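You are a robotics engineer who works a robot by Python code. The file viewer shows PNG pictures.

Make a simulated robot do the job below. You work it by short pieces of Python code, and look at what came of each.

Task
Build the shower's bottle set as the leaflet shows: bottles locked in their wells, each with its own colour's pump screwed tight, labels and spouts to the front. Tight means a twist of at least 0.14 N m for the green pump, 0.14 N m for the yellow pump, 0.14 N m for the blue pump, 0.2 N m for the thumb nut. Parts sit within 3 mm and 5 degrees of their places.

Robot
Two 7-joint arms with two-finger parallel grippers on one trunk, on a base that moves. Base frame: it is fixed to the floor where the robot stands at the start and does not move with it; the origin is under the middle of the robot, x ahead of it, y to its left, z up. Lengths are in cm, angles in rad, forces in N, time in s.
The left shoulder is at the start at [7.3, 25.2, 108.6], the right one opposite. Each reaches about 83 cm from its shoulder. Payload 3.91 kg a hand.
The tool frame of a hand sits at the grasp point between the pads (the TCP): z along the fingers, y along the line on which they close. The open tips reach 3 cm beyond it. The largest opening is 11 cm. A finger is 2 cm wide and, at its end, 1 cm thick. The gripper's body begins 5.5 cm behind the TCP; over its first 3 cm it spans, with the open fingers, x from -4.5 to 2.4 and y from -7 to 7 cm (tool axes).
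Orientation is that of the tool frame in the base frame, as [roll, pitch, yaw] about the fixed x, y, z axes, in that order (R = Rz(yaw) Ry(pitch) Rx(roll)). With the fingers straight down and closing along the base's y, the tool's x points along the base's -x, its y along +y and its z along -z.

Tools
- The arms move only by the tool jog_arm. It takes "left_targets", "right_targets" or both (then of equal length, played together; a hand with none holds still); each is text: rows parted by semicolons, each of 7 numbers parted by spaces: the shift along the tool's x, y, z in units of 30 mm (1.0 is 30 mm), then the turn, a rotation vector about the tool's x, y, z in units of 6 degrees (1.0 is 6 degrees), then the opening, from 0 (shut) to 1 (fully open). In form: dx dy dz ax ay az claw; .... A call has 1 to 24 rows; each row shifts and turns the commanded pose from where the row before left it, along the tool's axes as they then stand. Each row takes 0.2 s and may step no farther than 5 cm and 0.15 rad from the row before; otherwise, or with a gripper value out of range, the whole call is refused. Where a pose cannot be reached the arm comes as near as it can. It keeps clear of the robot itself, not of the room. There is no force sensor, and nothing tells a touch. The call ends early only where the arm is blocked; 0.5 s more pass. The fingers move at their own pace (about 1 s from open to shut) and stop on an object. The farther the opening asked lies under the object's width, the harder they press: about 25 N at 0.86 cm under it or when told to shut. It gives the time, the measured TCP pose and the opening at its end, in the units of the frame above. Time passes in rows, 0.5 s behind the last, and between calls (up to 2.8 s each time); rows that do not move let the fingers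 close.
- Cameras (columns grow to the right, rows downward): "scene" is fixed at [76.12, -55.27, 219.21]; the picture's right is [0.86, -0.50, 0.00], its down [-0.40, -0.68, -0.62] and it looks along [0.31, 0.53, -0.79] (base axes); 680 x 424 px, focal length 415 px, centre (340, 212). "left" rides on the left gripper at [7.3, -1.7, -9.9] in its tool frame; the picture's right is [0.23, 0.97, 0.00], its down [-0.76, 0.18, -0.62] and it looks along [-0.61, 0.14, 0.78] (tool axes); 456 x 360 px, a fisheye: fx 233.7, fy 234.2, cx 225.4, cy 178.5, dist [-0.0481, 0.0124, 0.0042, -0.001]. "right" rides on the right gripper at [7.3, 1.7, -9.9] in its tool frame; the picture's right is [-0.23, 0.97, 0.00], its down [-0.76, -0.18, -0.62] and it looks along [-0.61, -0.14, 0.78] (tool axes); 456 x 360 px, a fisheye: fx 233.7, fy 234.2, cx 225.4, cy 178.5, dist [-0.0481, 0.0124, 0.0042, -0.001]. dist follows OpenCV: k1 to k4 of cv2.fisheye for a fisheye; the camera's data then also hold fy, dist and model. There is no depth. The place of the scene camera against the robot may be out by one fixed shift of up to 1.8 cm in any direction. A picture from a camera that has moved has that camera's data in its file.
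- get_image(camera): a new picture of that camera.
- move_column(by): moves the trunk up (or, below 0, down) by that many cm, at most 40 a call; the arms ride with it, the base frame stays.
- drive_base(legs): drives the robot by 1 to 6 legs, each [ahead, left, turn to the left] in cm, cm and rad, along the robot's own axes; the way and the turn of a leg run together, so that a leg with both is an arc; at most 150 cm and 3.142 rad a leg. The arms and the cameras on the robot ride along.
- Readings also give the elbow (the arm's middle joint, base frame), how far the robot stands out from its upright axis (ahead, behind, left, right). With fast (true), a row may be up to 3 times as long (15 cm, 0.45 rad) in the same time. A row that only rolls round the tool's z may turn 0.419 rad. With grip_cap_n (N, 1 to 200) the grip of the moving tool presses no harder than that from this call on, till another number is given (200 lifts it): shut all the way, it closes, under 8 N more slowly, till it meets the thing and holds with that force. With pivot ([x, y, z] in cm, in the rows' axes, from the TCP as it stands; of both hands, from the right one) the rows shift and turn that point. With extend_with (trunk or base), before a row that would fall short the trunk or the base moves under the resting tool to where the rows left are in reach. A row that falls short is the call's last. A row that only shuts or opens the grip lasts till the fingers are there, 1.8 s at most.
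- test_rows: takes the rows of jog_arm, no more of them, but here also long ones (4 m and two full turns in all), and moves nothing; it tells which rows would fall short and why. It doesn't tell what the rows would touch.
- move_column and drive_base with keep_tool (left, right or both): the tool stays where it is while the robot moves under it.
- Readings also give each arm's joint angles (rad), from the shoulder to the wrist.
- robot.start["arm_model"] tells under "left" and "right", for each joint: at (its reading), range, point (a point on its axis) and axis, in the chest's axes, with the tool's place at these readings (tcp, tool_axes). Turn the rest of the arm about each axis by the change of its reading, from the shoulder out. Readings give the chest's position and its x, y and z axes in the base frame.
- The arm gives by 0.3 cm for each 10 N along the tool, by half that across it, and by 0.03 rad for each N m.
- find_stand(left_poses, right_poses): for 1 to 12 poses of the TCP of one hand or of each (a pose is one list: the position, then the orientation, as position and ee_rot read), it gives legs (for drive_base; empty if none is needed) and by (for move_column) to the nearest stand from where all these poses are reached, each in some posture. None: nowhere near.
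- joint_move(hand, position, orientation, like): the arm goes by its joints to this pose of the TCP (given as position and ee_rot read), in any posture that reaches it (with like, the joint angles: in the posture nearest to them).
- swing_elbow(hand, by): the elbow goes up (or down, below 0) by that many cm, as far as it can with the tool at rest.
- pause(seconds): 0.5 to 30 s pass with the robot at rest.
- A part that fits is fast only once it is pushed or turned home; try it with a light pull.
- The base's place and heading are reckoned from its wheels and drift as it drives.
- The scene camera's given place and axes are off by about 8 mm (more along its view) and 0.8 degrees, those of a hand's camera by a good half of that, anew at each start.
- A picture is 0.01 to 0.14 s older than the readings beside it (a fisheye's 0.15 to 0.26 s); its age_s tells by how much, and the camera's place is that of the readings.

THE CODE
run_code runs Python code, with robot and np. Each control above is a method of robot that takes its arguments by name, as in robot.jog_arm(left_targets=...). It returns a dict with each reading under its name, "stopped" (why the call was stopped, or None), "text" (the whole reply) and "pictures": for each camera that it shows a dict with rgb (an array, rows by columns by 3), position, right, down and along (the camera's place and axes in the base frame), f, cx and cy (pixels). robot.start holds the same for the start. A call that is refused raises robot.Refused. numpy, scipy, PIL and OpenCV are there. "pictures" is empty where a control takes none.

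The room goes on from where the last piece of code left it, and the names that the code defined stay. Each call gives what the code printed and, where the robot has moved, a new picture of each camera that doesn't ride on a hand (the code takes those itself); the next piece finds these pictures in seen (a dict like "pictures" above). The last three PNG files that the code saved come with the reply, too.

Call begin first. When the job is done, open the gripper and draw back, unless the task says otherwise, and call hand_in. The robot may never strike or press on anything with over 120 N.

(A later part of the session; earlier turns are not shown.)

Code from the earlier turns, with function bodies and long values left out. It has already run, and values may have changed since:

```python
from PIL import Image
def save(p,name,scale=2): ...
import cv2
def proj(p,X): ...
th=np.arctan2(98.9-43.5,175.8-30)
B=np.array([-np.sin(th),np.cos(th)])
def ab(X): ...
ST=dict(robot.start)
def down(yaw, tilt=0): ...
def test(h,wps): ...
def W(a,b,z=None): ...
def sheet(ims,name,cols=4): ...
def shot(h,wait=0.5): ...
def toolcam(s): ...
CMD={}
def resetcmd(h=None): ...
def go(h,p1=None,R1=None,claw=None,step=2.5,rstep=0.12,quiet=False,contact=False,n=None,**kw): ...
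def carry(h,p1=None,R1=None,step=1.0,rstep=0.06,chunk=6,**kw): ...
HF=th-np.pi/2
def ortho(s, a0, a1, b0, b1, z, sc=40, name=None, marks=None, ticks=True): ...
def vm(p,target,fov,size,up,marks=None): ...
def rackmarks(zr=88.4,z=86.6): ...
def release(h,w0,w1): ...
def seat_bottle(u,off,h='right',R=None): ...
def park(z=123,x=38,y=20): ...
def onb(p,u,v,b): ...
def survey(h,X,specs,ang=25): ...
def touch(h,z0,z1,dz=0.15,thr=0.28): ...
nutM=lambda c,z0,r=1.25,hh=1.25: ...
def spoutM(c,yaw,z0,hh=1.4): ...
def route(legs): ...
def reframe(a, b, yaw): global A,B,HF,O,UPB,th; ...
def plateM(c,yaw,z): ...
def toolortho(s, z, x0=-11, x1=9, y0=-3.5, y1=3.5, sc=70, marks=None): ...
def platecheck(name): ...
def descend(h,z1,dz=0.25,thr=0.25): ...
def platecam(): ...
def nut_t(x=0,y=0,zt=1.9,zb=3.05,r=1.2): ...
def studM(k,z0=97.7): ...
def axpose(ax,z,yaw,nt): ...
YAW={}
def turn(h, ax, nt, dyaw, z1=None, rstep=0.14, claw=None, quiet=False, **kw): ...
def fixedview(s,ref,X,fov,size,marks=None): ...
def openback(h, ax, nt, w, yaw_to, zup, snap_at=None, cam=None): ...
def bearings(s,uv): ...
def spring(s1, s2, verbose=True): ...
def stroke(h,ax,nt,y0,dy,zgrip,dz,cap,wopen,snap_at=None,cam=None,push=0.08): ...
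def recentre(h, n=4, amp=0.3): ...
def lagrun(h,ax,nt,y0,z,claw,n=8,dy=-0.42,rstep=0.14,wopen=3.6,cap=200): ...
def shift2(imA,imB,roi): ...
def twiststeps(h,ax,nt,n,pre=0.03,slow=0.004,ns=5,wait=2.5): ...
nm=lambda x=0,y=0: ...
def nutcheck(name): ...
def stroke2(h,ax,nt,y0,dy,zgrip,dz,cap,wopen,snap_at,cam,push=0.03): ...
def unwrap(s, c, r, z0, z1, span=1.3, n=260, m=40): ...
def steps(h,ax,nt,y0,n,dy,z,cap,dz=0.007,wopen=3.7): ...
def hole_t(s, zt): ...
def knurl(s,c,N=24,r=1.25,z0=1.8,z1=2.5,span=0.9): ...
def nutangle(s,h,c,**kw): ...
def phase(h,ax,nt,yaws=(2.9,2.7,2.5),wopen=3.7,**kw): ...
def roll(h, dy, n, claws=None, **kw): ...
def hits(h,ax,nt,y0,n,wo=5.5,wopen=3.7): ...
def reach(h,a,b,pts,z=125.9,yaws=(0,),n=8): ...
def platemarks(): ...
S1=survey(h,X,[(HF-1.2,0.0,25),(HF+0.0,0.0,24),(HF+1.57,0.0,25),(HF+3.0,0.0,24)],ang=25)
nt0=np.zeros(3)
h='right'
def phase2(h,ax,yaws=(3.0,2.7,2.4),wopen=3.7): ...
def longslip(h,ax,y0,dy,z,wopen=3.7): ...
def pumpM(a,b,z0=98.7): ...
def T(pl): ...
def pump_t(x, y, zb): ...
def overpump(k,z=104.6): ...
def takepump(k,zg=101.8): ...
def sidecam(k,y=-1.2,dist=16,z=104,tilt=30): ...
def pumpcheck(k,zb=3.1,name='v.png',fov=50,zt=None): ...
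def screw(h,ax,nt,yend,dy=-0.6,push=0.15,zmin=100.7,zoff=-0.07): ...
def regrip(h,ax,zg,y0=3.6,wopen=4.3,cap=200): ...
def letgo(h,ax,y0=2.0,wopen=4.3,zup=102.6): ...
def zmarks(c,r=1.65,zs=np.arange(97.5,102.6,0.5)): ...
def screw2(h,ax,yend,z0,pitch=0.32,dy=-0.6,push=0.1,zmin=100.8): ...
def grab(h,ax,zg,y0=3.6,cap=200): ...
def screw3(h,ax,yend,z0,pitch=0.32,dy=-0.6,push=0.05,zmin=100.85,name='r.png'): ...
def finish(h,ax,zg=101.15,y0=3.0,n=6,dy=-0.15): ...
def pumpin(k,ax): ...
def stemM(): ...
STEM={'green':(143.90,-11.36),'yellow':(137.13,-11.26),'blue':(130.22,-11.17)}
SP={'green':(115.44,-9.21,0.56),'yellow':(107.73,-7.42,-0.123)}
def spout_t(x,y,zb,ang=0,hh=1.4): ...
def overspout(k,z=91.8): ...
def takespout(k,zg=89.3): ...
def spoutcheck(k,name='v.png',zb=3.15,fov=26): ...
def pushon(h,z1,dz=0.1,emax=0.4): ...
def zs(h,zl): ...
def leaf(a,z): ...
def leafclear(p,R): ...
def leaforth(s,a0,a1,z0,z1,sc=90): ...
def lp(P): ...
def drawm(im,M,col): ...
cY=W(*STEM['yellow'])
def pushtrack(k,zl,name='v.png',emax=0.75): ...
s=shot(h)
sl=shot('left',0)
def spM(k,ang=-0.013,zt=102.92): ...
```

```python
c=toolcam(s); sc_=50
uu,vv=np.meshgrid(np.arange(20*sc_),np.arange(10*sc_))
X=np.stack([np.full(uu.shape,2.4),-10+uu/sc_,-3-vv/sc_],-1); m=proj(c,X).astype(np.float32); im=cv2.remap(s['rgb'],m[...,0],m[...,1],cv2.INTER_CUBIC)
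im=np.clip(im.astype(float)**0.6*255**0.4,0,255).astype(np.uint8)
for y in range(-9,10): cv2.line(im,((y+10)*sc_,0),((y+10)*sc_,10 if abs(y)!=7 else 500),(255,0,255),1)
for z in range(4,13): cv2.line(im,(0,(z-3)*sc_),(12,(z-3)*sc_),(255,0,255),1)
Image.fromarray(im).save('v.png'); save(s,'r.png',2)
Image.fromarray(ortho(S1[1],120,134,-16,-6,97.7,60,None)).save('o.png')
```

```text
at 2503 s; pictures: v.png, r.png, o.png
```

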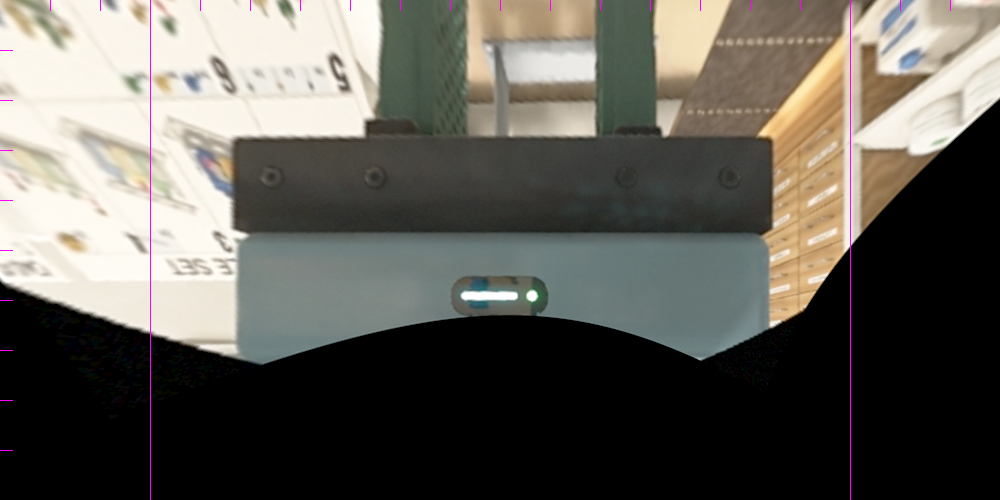

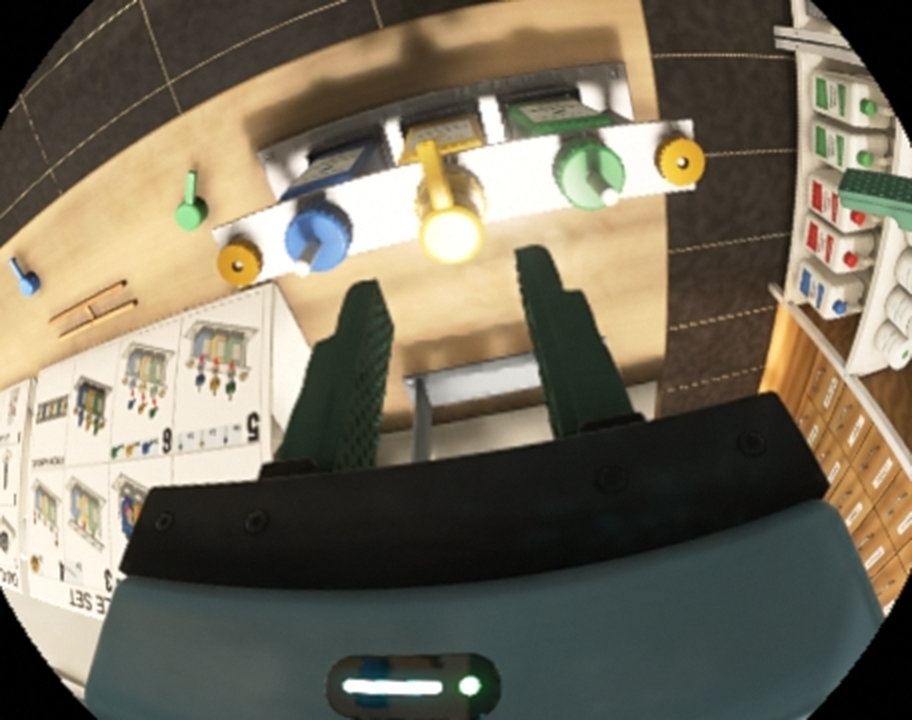

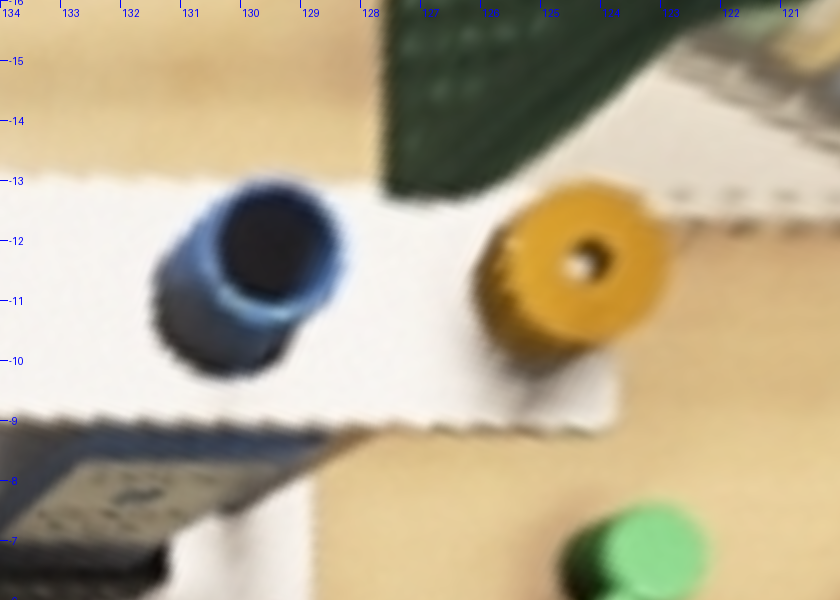

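```python
go(h,W(115.4,-8.5,110.5),down(HF-0.56),step=2)
overspout('green')
s=shot(h,0); save(s,'r.png',2)
```

```text
right at [144.5   81.86 110.45] err [-0.05 -0.07 -0.05] rot [ 0.001 -0.004  0.005] w 4.16
every row is in reach
right at [144.65  81.23  98.02] err [-0.11 -0.03  0.02] rot [0.    0.004 0.007] w 4.16
offset [-0.01 -0.14 -0.01] sd [0.03 0.05 0.03] rot [-0.001  0.002  0.004]
right at [144.77  81.17  91.74] err [ 0.01 -0.09 -0.06] rot [-0.     0.003 -0.003] w 4.16
[-0.02  0.02  5.56]
at 2512 s; pictures: scene, v.png, r.png
```

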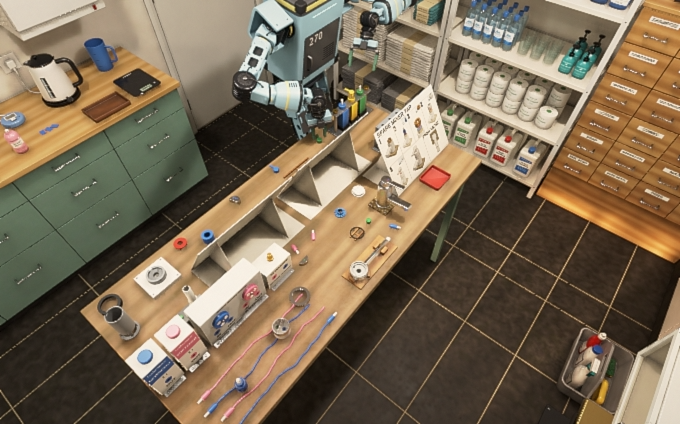

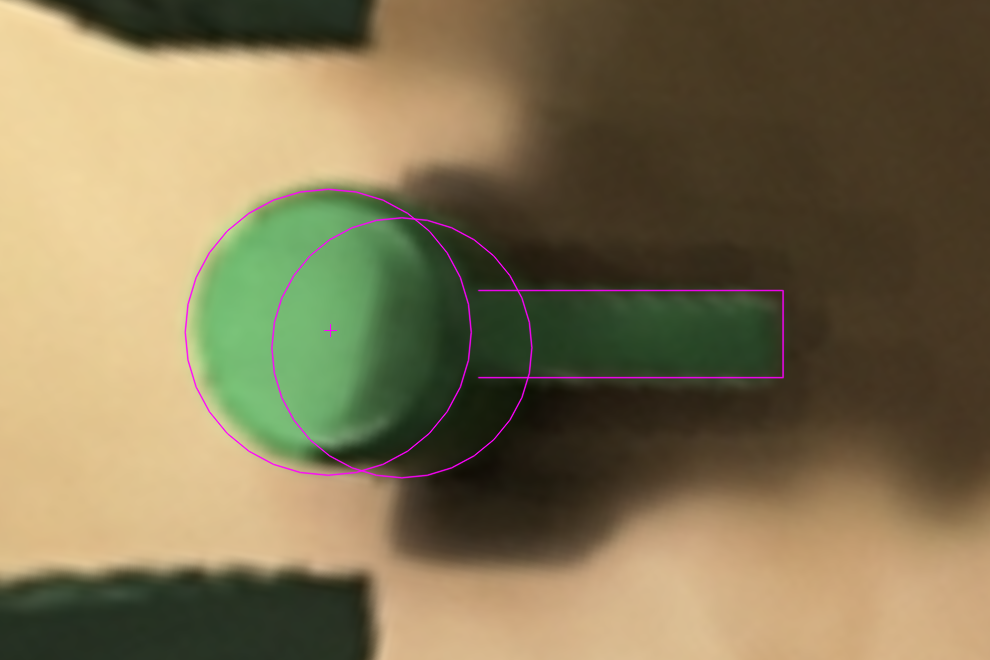

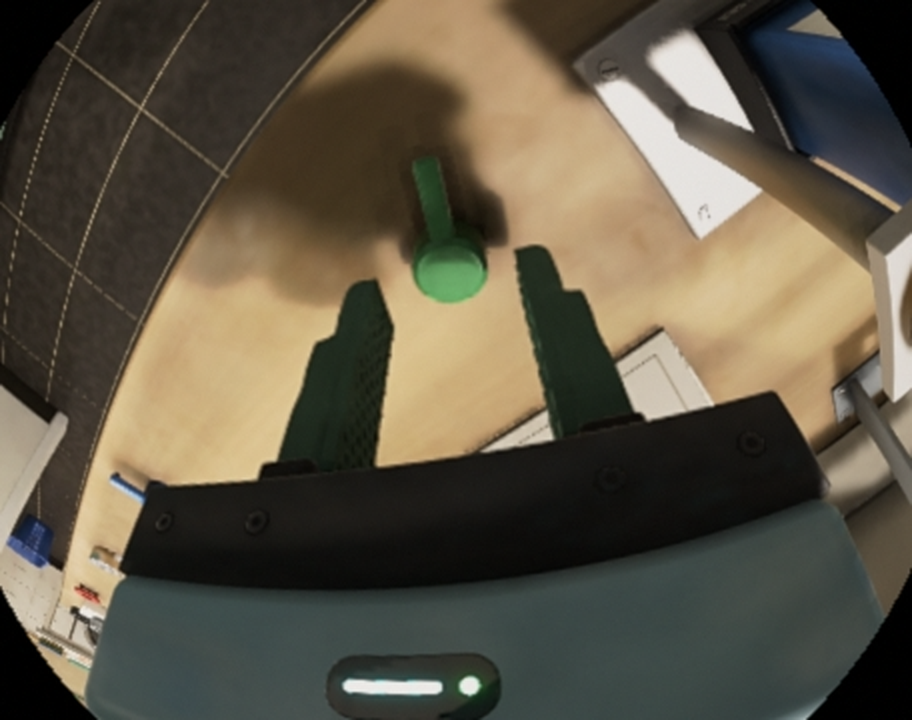

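```python
ok=takespout('green')
pl,Rl=sidecam('green',y=-1.2,dist=18,z=107.5); t=test('left',[(pl,Rl)])['text']; print(ab(pl),t)
if 'every row' in t: go('left',pl,Rl)
```

```text
right at [144.86  81.29  89.37] err [0.1  0.03 0.07] rot [-0.     0.003 -0.003] w 4.16
right width 2.51
zb 3.13
right at [144.9   81.33  92.36] err [0.14 0.07 0.06] rot [ 0.006 -0.003 -0.001] w 2.51
[160.677  -4.878 107.5  ] every row is in reach
left at [187.41  96.71 107.59] err [-0.07 -0.07  0.09] rot [ 0.003  0.003 -0.001] w 11.0
at 2518 s; pictures: scene, v.png
```

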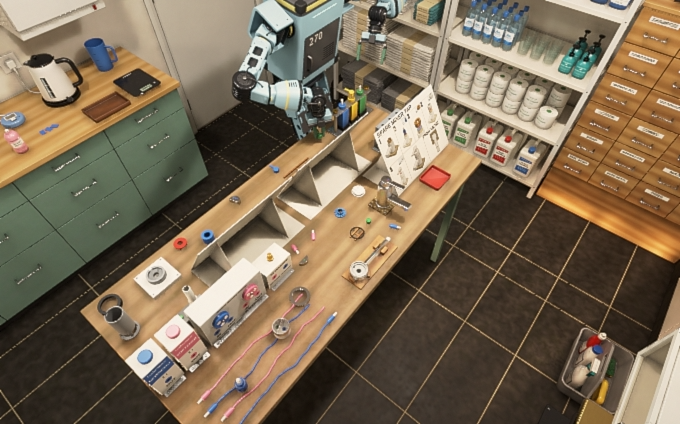

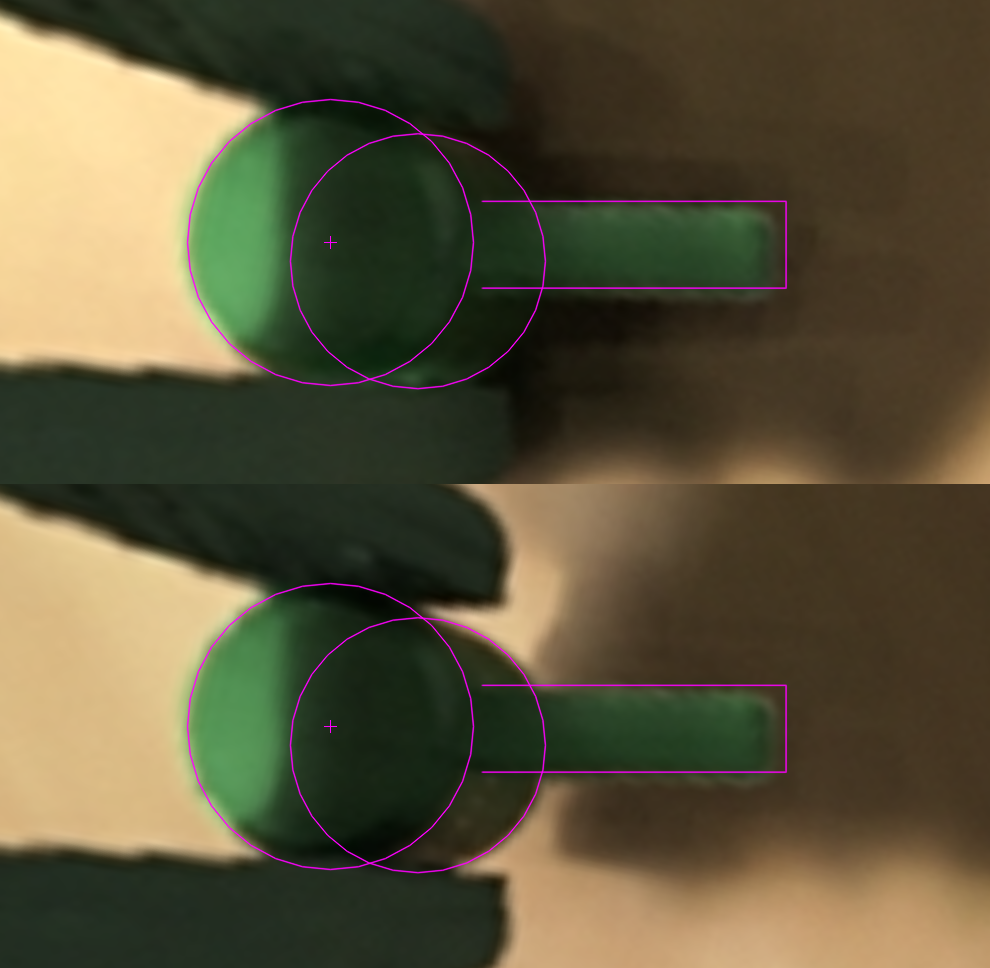

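```python
ok=carry(h,np.r_[W(*SP['green'][:2]),110],step=1.2,chunk=8)
YAW[h]=HF+0.005; STEM['green']=(143.86,-11.32); cG=W(*STEM['green'])
ok=ok and carry(h,*axpose(cG,110,YAW[h],nt0),step=1.5,chunk=10)
recentre(h,4); go(h,*axpose(cG,106.1,YAW[h],nt0),step=0.8)
sr,sl=spoutcheck('green')
```

```text
right at [144.88  81.26 110.07] err [0.12 0.   0.07] rot [-0.003  0.002 -0.001] w 2.51
right at [172.81  86.23 109.95] err [ 0.   -0.1  -0.05] rot [ 0.001 -0.003  0.   ] w 2.51
offset [ 0.01  0.01 -0.06] sd [0.05 0.04 0.04] rot [ 0.    -0.003 -0.001]
right at [172.57  86.32 106.2 ] err [-0.24 -0.01  0.1 ] rot [-0.001 -0.004 -0.002] w 2.51
tool - stem [ -0.25  -0.01 106.22]
at 2531 s; pictures: scene, v.png
```

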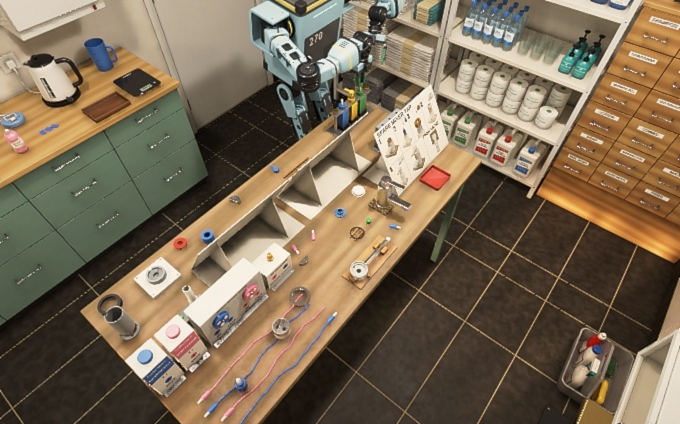

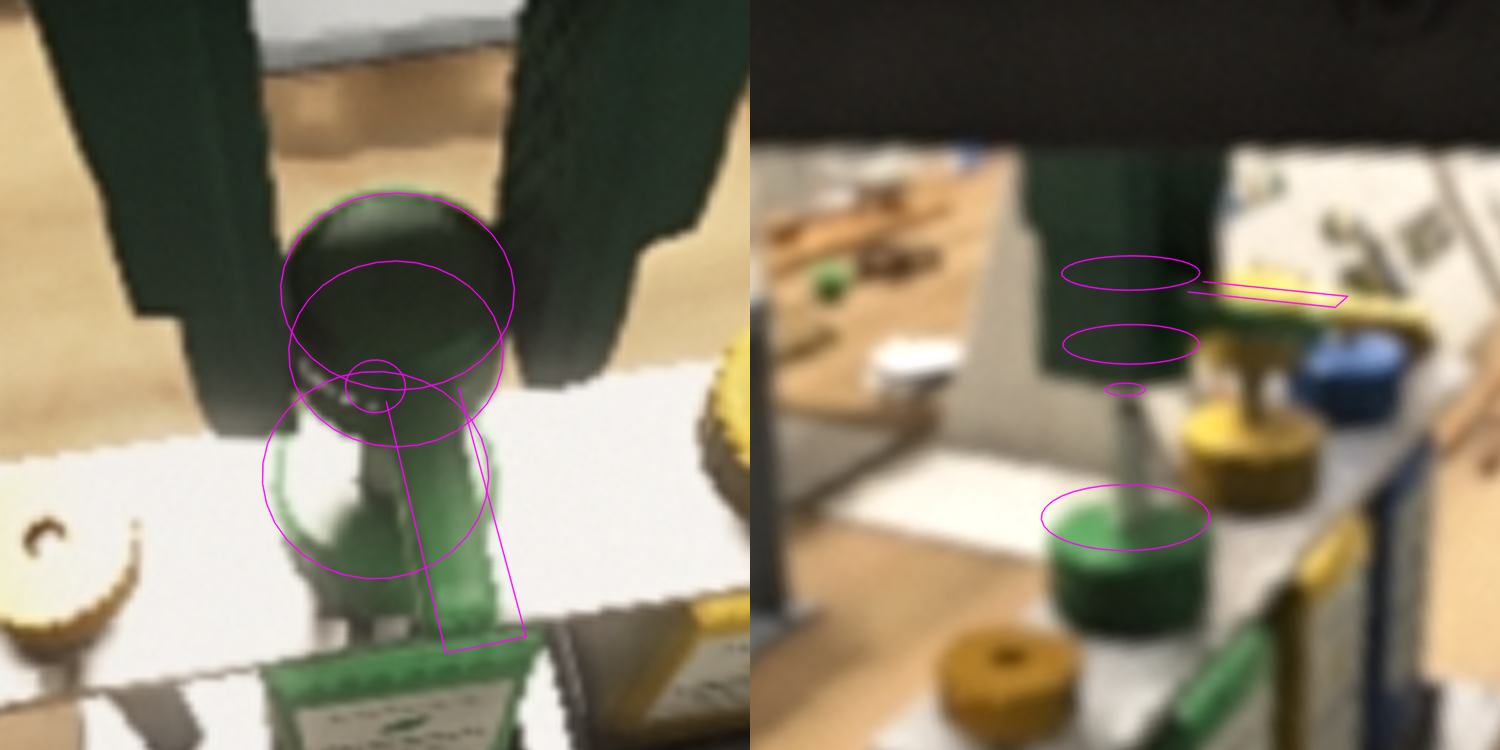

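```python
s=pushtrack('green',[105.6,105.3,105.1,104.9,104.7,104.5,104.3,104.1],emax=0.7)
Image.fromarray(toolortho(s,1.7,-3,6,-2.2,2.2,110,spout_t(0,0,3.1)+[np.array([0,0,1.7])])).save('w.png')
print((ab(s['t'])-[*STEM['green'],0]).round(2))
```

```text
[[105.6, 105.62, 0.02, 2.51], [105.3, 105.35, 0.05, 2.51], [105.1, 105.24, 0.14, 2.51], [104.9, 105.26, 0.36, 2.51], [104.7, 105.12, 0.42, 2.51], [104.5, 104.93, 0.43, 2.51], [104.3, 104.73, 0.43, 2.51], [104.1, 104.63, 0.53, 2.51]]
[  0.02  -0.04 104.63]
at 2539 s; pictures: scene, v.png, w.png
```

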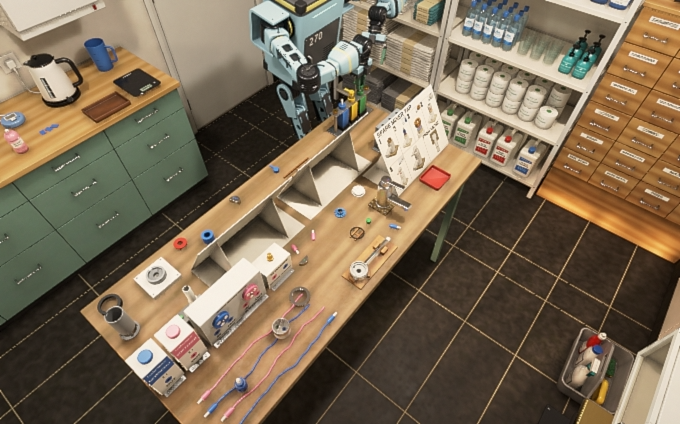

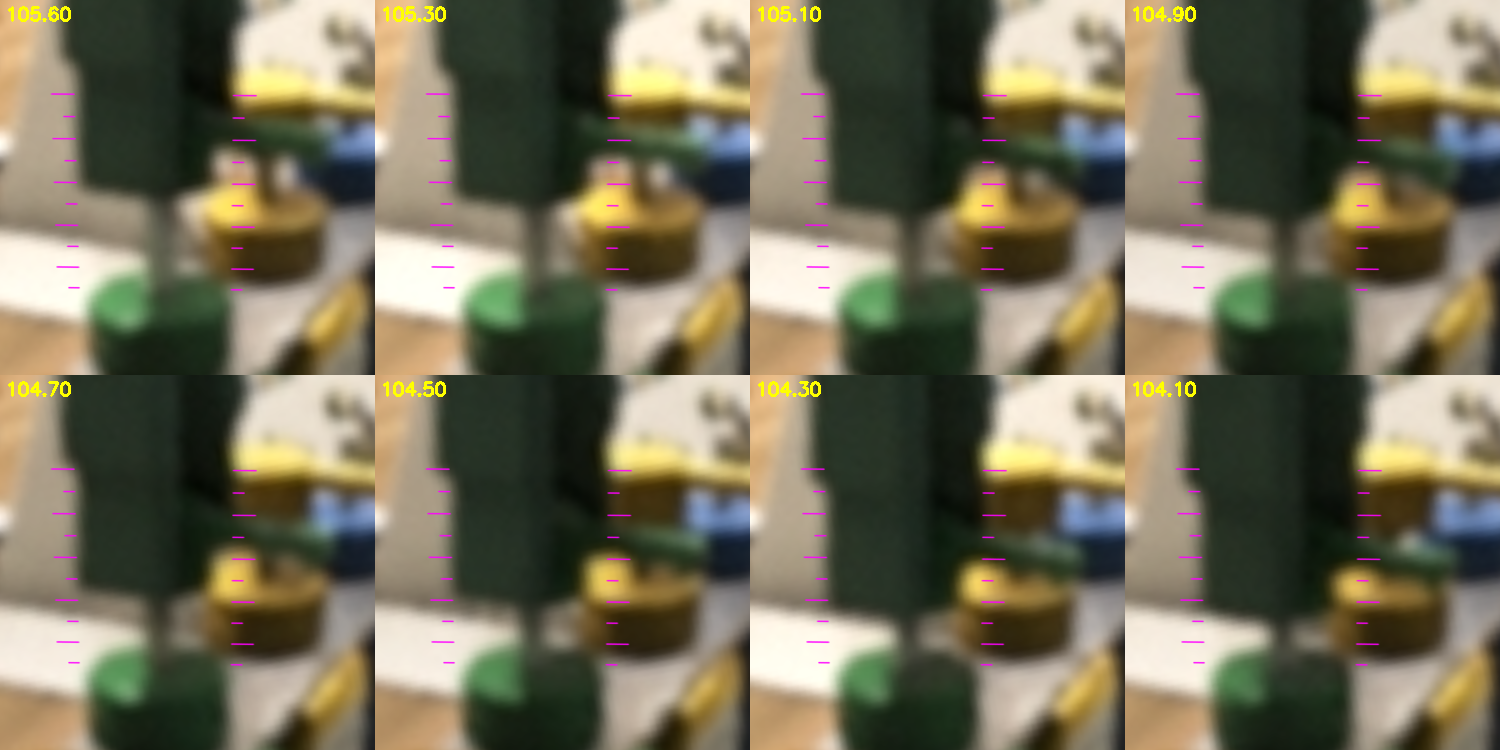

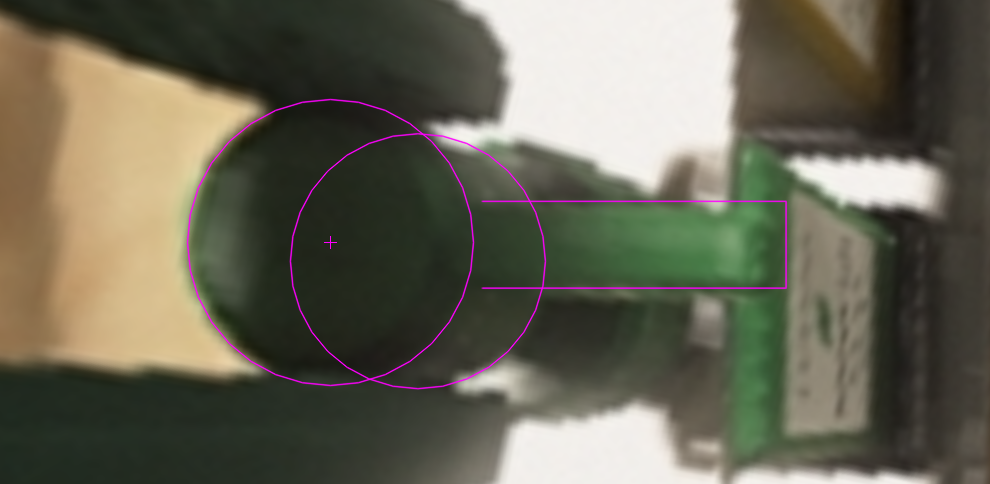

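```python
s=pushtrack('green',[103.95,103.8,103.7,104.2,104.55,104.8,104.1,104.55],emax=0.95)
Image.fromarray(toolortho(s,1.7,-3,6,-2.2,2.2,110,spout_t(0,0,3.1)+[np.array([0,0,1.7])])).save('w.png')
print((ab(s['t'])-[*STEM['green'],0]).round(2))
```

```text
[[103.95, 104.61, 0.66, 2.51], [103.8, 104.61, 0.81, 2.51], [103.7, 104.6, 0.9, 2.51], [104.2, 104.61, 0.41, 2.51], [104.55, 104.55, -0.0, 2.51], [104.8, 104.74, -0.06, 2.51], [104.1, 104.65, 0.55, 2.51], [104.55, 104.63, 0.08, 2.51]]
[ -0.    -0.12 104.63]
at 2547 s; pictures: scene, v.png, w.png
```

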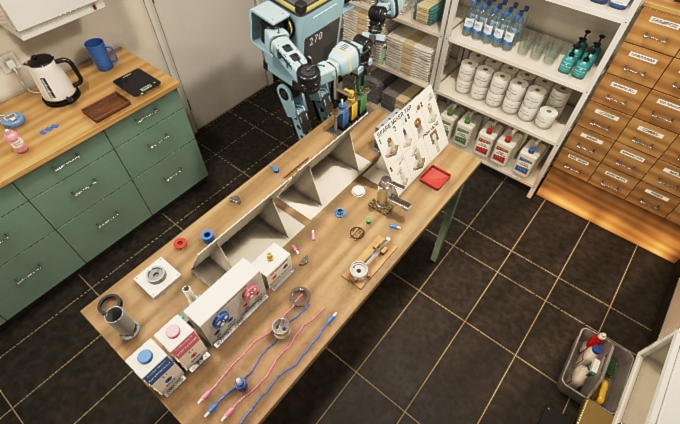

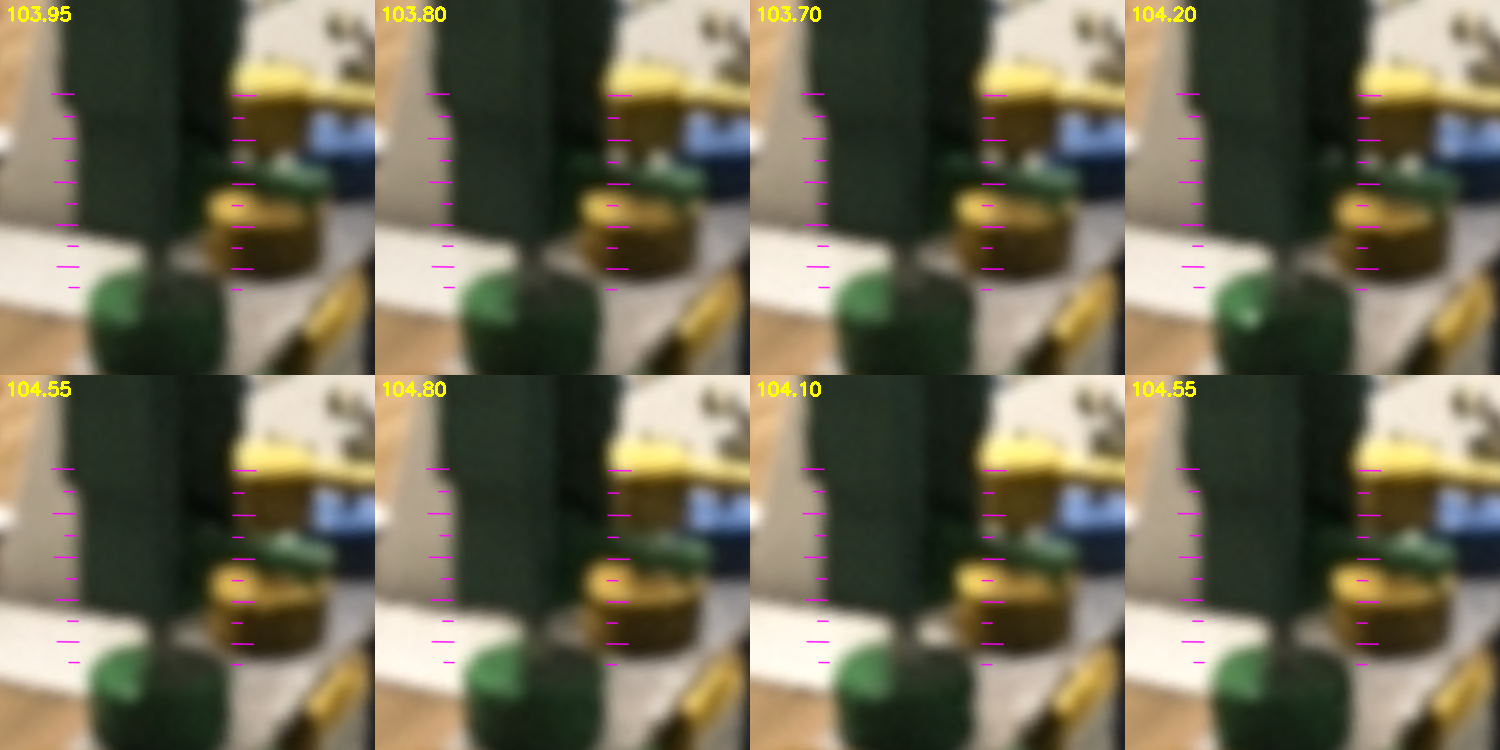

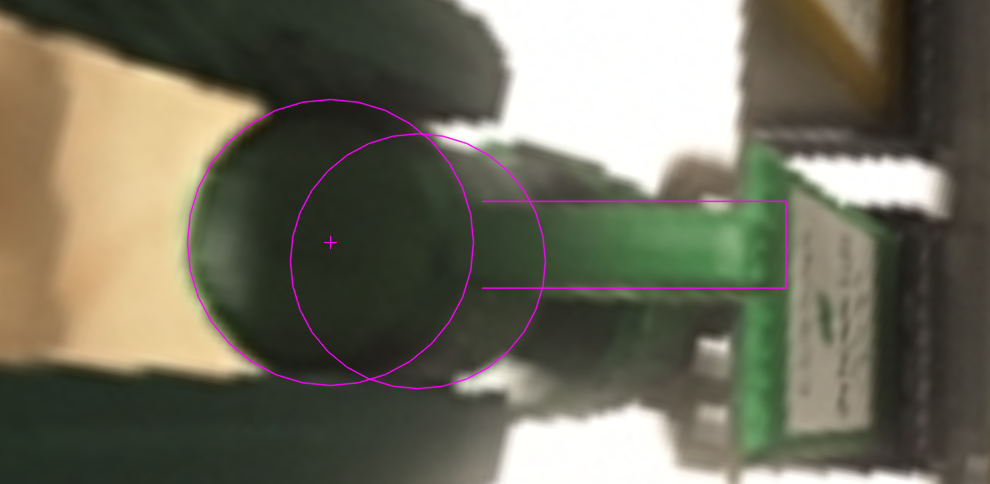

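```python
release(h,2.5,4.2); go(h,CMD[h][0]+[0,0,6],step=1.0,contact=True); resetcmd(h)
s=shot(h); Image.fromarray(ortho(s,132,149,-15,-5,102.9,60,None,spM('yellow')+spM('green'))).save('w.png')
wps=[(W(115,-5,111),down(HF)),(W(90,-4,108),down(HF))]; t=test(h,wps)['text']; print(t)
if 'every row' in t:
    for w_ in wps: go(h,*w_,claw=7/11)
    S5=survey(h,W(88.5,-6,87),[(HF,0.0,23),(HF+0.7,0.0,23)],ang=25)
    sheet([ortho(s,83,95,-11,-1,87.6,60,None) for s in S5],'o.png',2)
```

```text
right at [172.83  86.29 110.57] err [ 0.09 -0.04  0.02] rot [ 0.003  0.004 -0.001] w 4.18
every row is in reach
right at [143.3   85.2  110.86] err [ 0.02 -0.02 -0.14] rot [ 0.002 -0.002  0.003] w 6.99
right at [118.94  80.01 107.98] err [ 0.11  0.08 -0.02] rot [-0.004  0.003  0.002] w 6.99
[[88.4, -3.6, 97.9], [86.9, -4.2, 97.9]]
at 2560 s; pictures: scene, w.png, o.png
```

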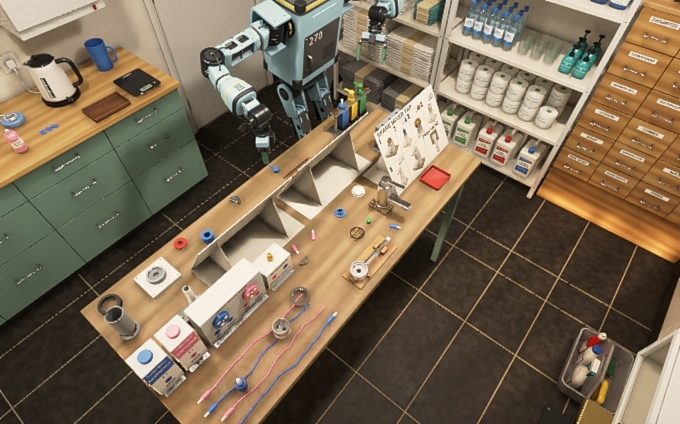

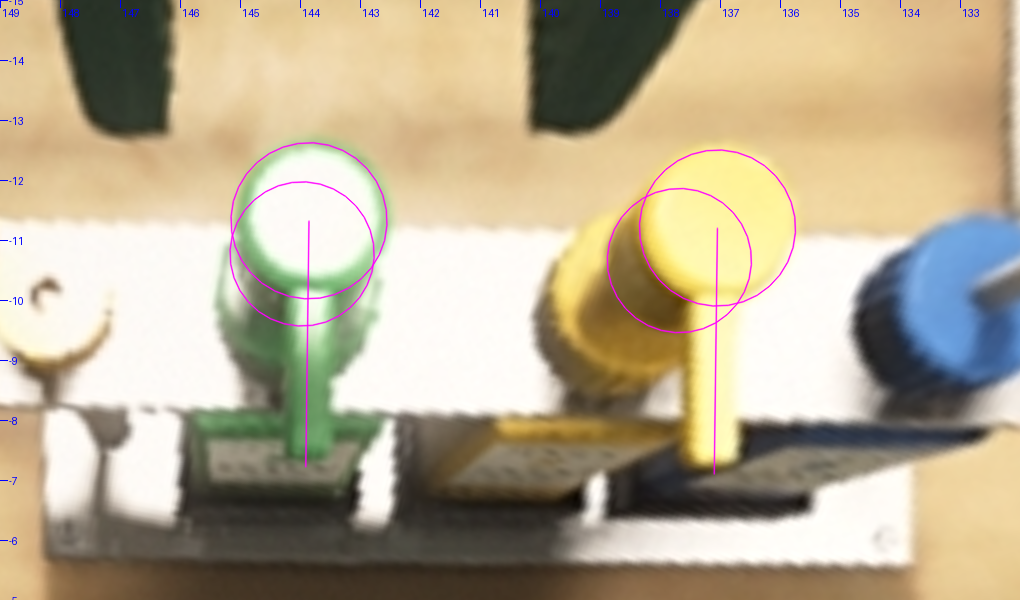

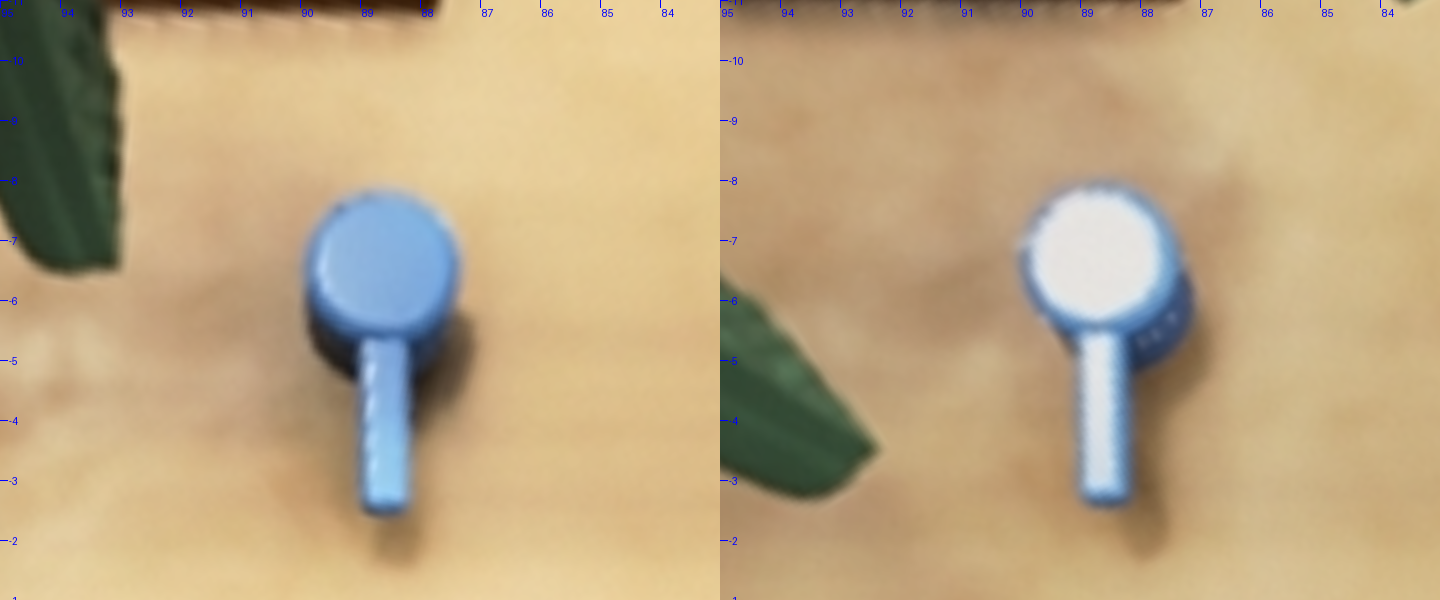

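```python
SP['blue']=(88.63,-6.64,-0.012)
overspout('blue'); import shutil; shutil.copy('v.png','w.png')
ok=takespout('blue')
```

```text
every row is in reach
right at [118.06  77.    98.06] err [-0.11 -0.03  0.06] rot [-0.003  0.004 -0.009] w 4.17
offset [-0.08 -0.08  0.13] sd [0.03 0.04 0.07] rot [-0.002  0.003 -0.002]
right at [118.08  77.06  91.83] err [-0.09  0.03  0.03] rot [ 0.005 -0.001 -0.002] w 4.17
[-0.06  0.1   5.67]
right at [118.16  77.15  89.3 ] err [-0.01  0.12  0.  ] rot [ 0.005 -0.001  0.005] w 4.17
right width 2.49
zb 3.13
right at [118.21  77.1   92.27] err [ 0.04  0.07 -0.03] rot [ 0.004 -0.001  0.004] w 2.49
at 2572 s; pictures: scene, w.png, v.png
```

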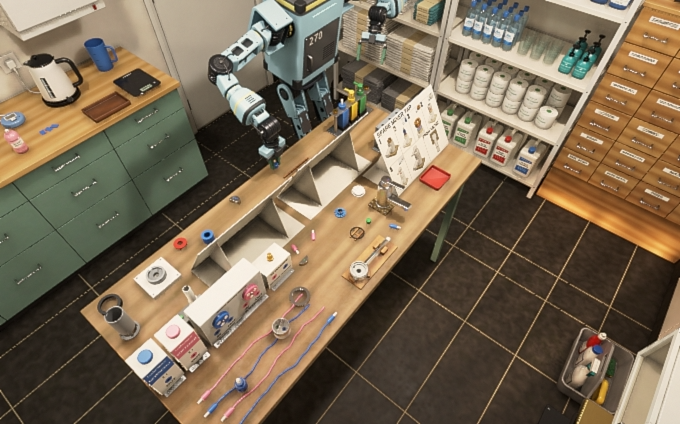

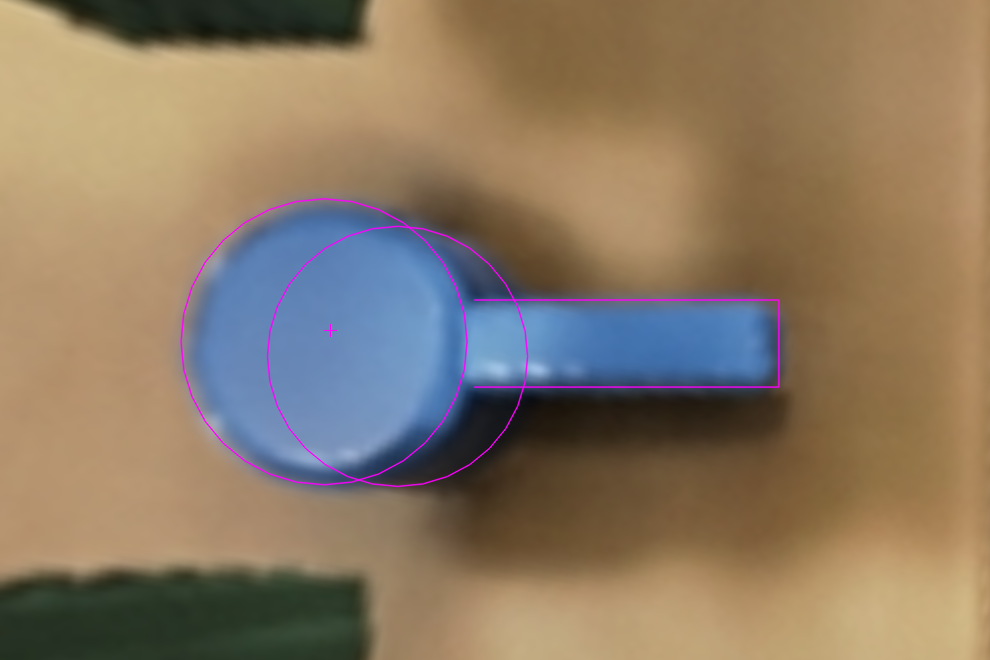

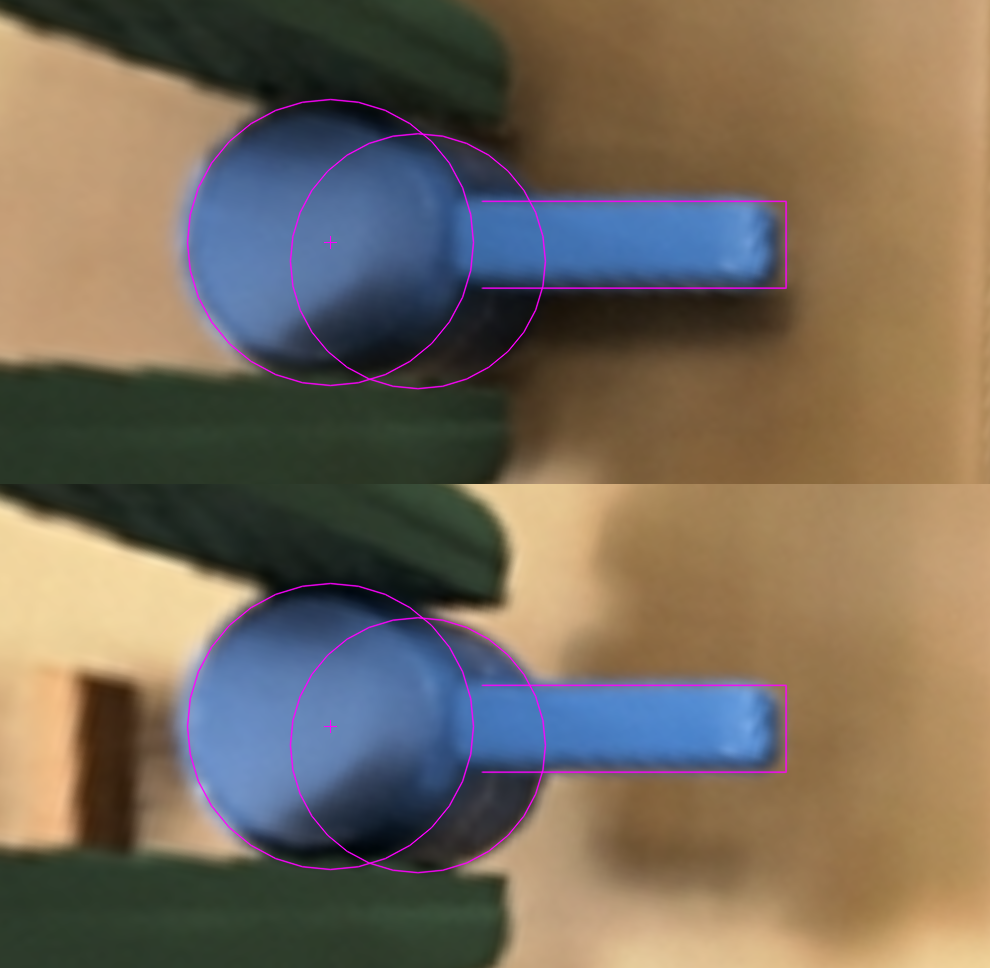

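```python
ok=carry(h,np.r_[W(*SP['blue'][:2]),109.5],step=1.2,chunk=8)
YAW[h]=HF-0.018; STEM['blue']=(130.18,-11.12); cB=W(*STEM['blue']); nts=np.array([-0.05,0,0])
ok=ok and carry(h,*axpose(cB,109.5,YAW[h],nts),step=1.5,chunk=10)
pl,Rl=sidecam('blue',y=-1.1,dist=22,z=108.5); t=test('left',[(pl,Rl)])['text']; print(ab(pl),t)
if 'every row' in t: go('left',pl,Rl)
recentre(h,4); go(h,*axpose(cB,106.1,YAW[h],nts),step=0.8)
sr,sl=spoutcheck('blue')
```

```text
right at [118.1   77.08 109.54] err [-0.07  0.05  0.04] rot [ 0.003 -0.001  0.001] w 2.49
right at [159.58  83.11 109.64] err [ 0.08 -0.04  0.14] rot [-0.001 -0.003 -0.002] w 2.49
[149.827  -1.241 108.5  ] every row is in reach
left at [176.26  97.67 108.46] err [ 0.2   0.09 -0.04] rot [-0.001 -0.005 -0.002] w 11.0
offset [-0.07  0.03  0.18] sd [0.02 0.03 0.06] rot [-0.001 -0.004 -0.001]
right at [159.51  83.26 106.09] err [ 0.01  0.11 -0.01] rot [ 0.003  0.002 -0.001] w 2.49
tool - stem [  0.07   0.07 106.16]
at 2589 s; pictures: scene, v.png
```

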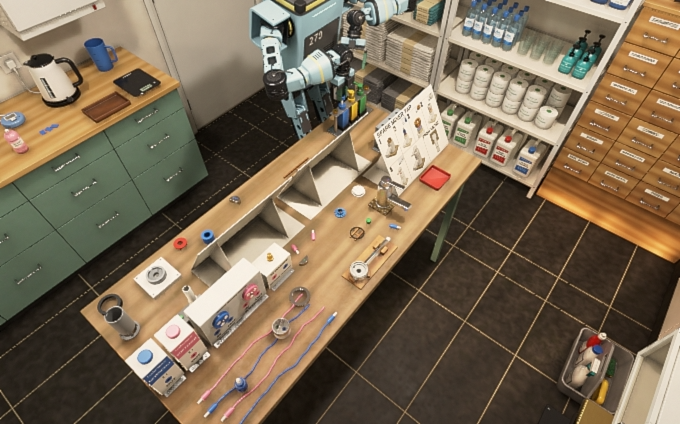

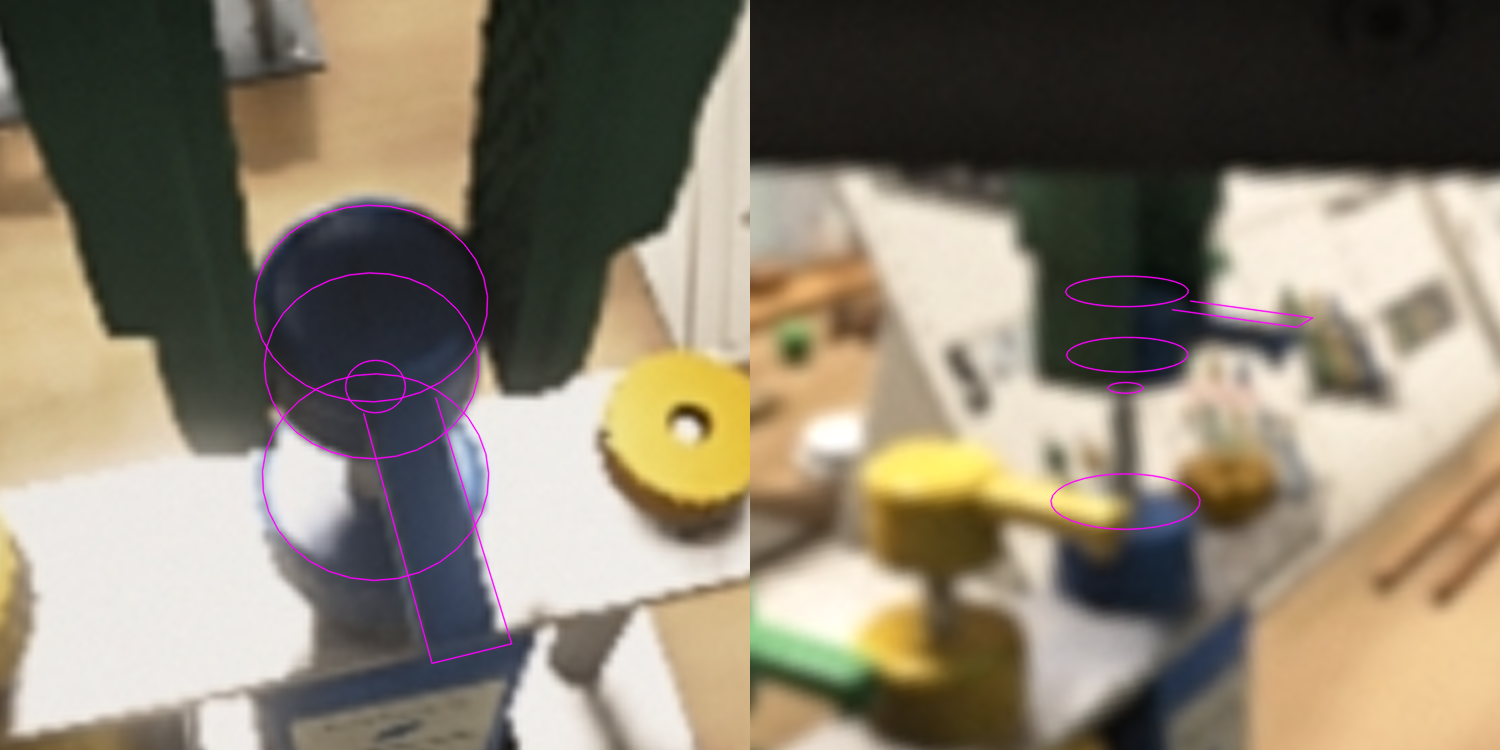

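```python
s=pushtrack('blue',[105.5,105.2,104.9,104.7,104.5,104.3,104.1,103.9],emax=0.7)
Image.fromarray(toolortho(s,1.7,-3,6,-2.2,2.2,110,spout_t(0,0,3.1)+[np.array([0,0,1.7])])).save('w.png')
print((ab(s['t'])-[*STEM['blue'],0]).round(2))
```

```text
[[105.5, 105.46, -0.04, 2.49], [105.2, 105.33, 0.13, 2.49], [104.9, 105.14, 0.24, 2.49], [104.7, 104.99, 0.29, 2.49], [104.5, 104.94, 0.44, 2.49], [104.3, 104.71, 0.41, 2.49], [104.1, 104.49, 0.39, 2.49], [103.9, 104.46, 0.56, 2.49]]
[  0.03   0.1  104.46]
at 2597 s; pictures: scene, v.png, w.png
```

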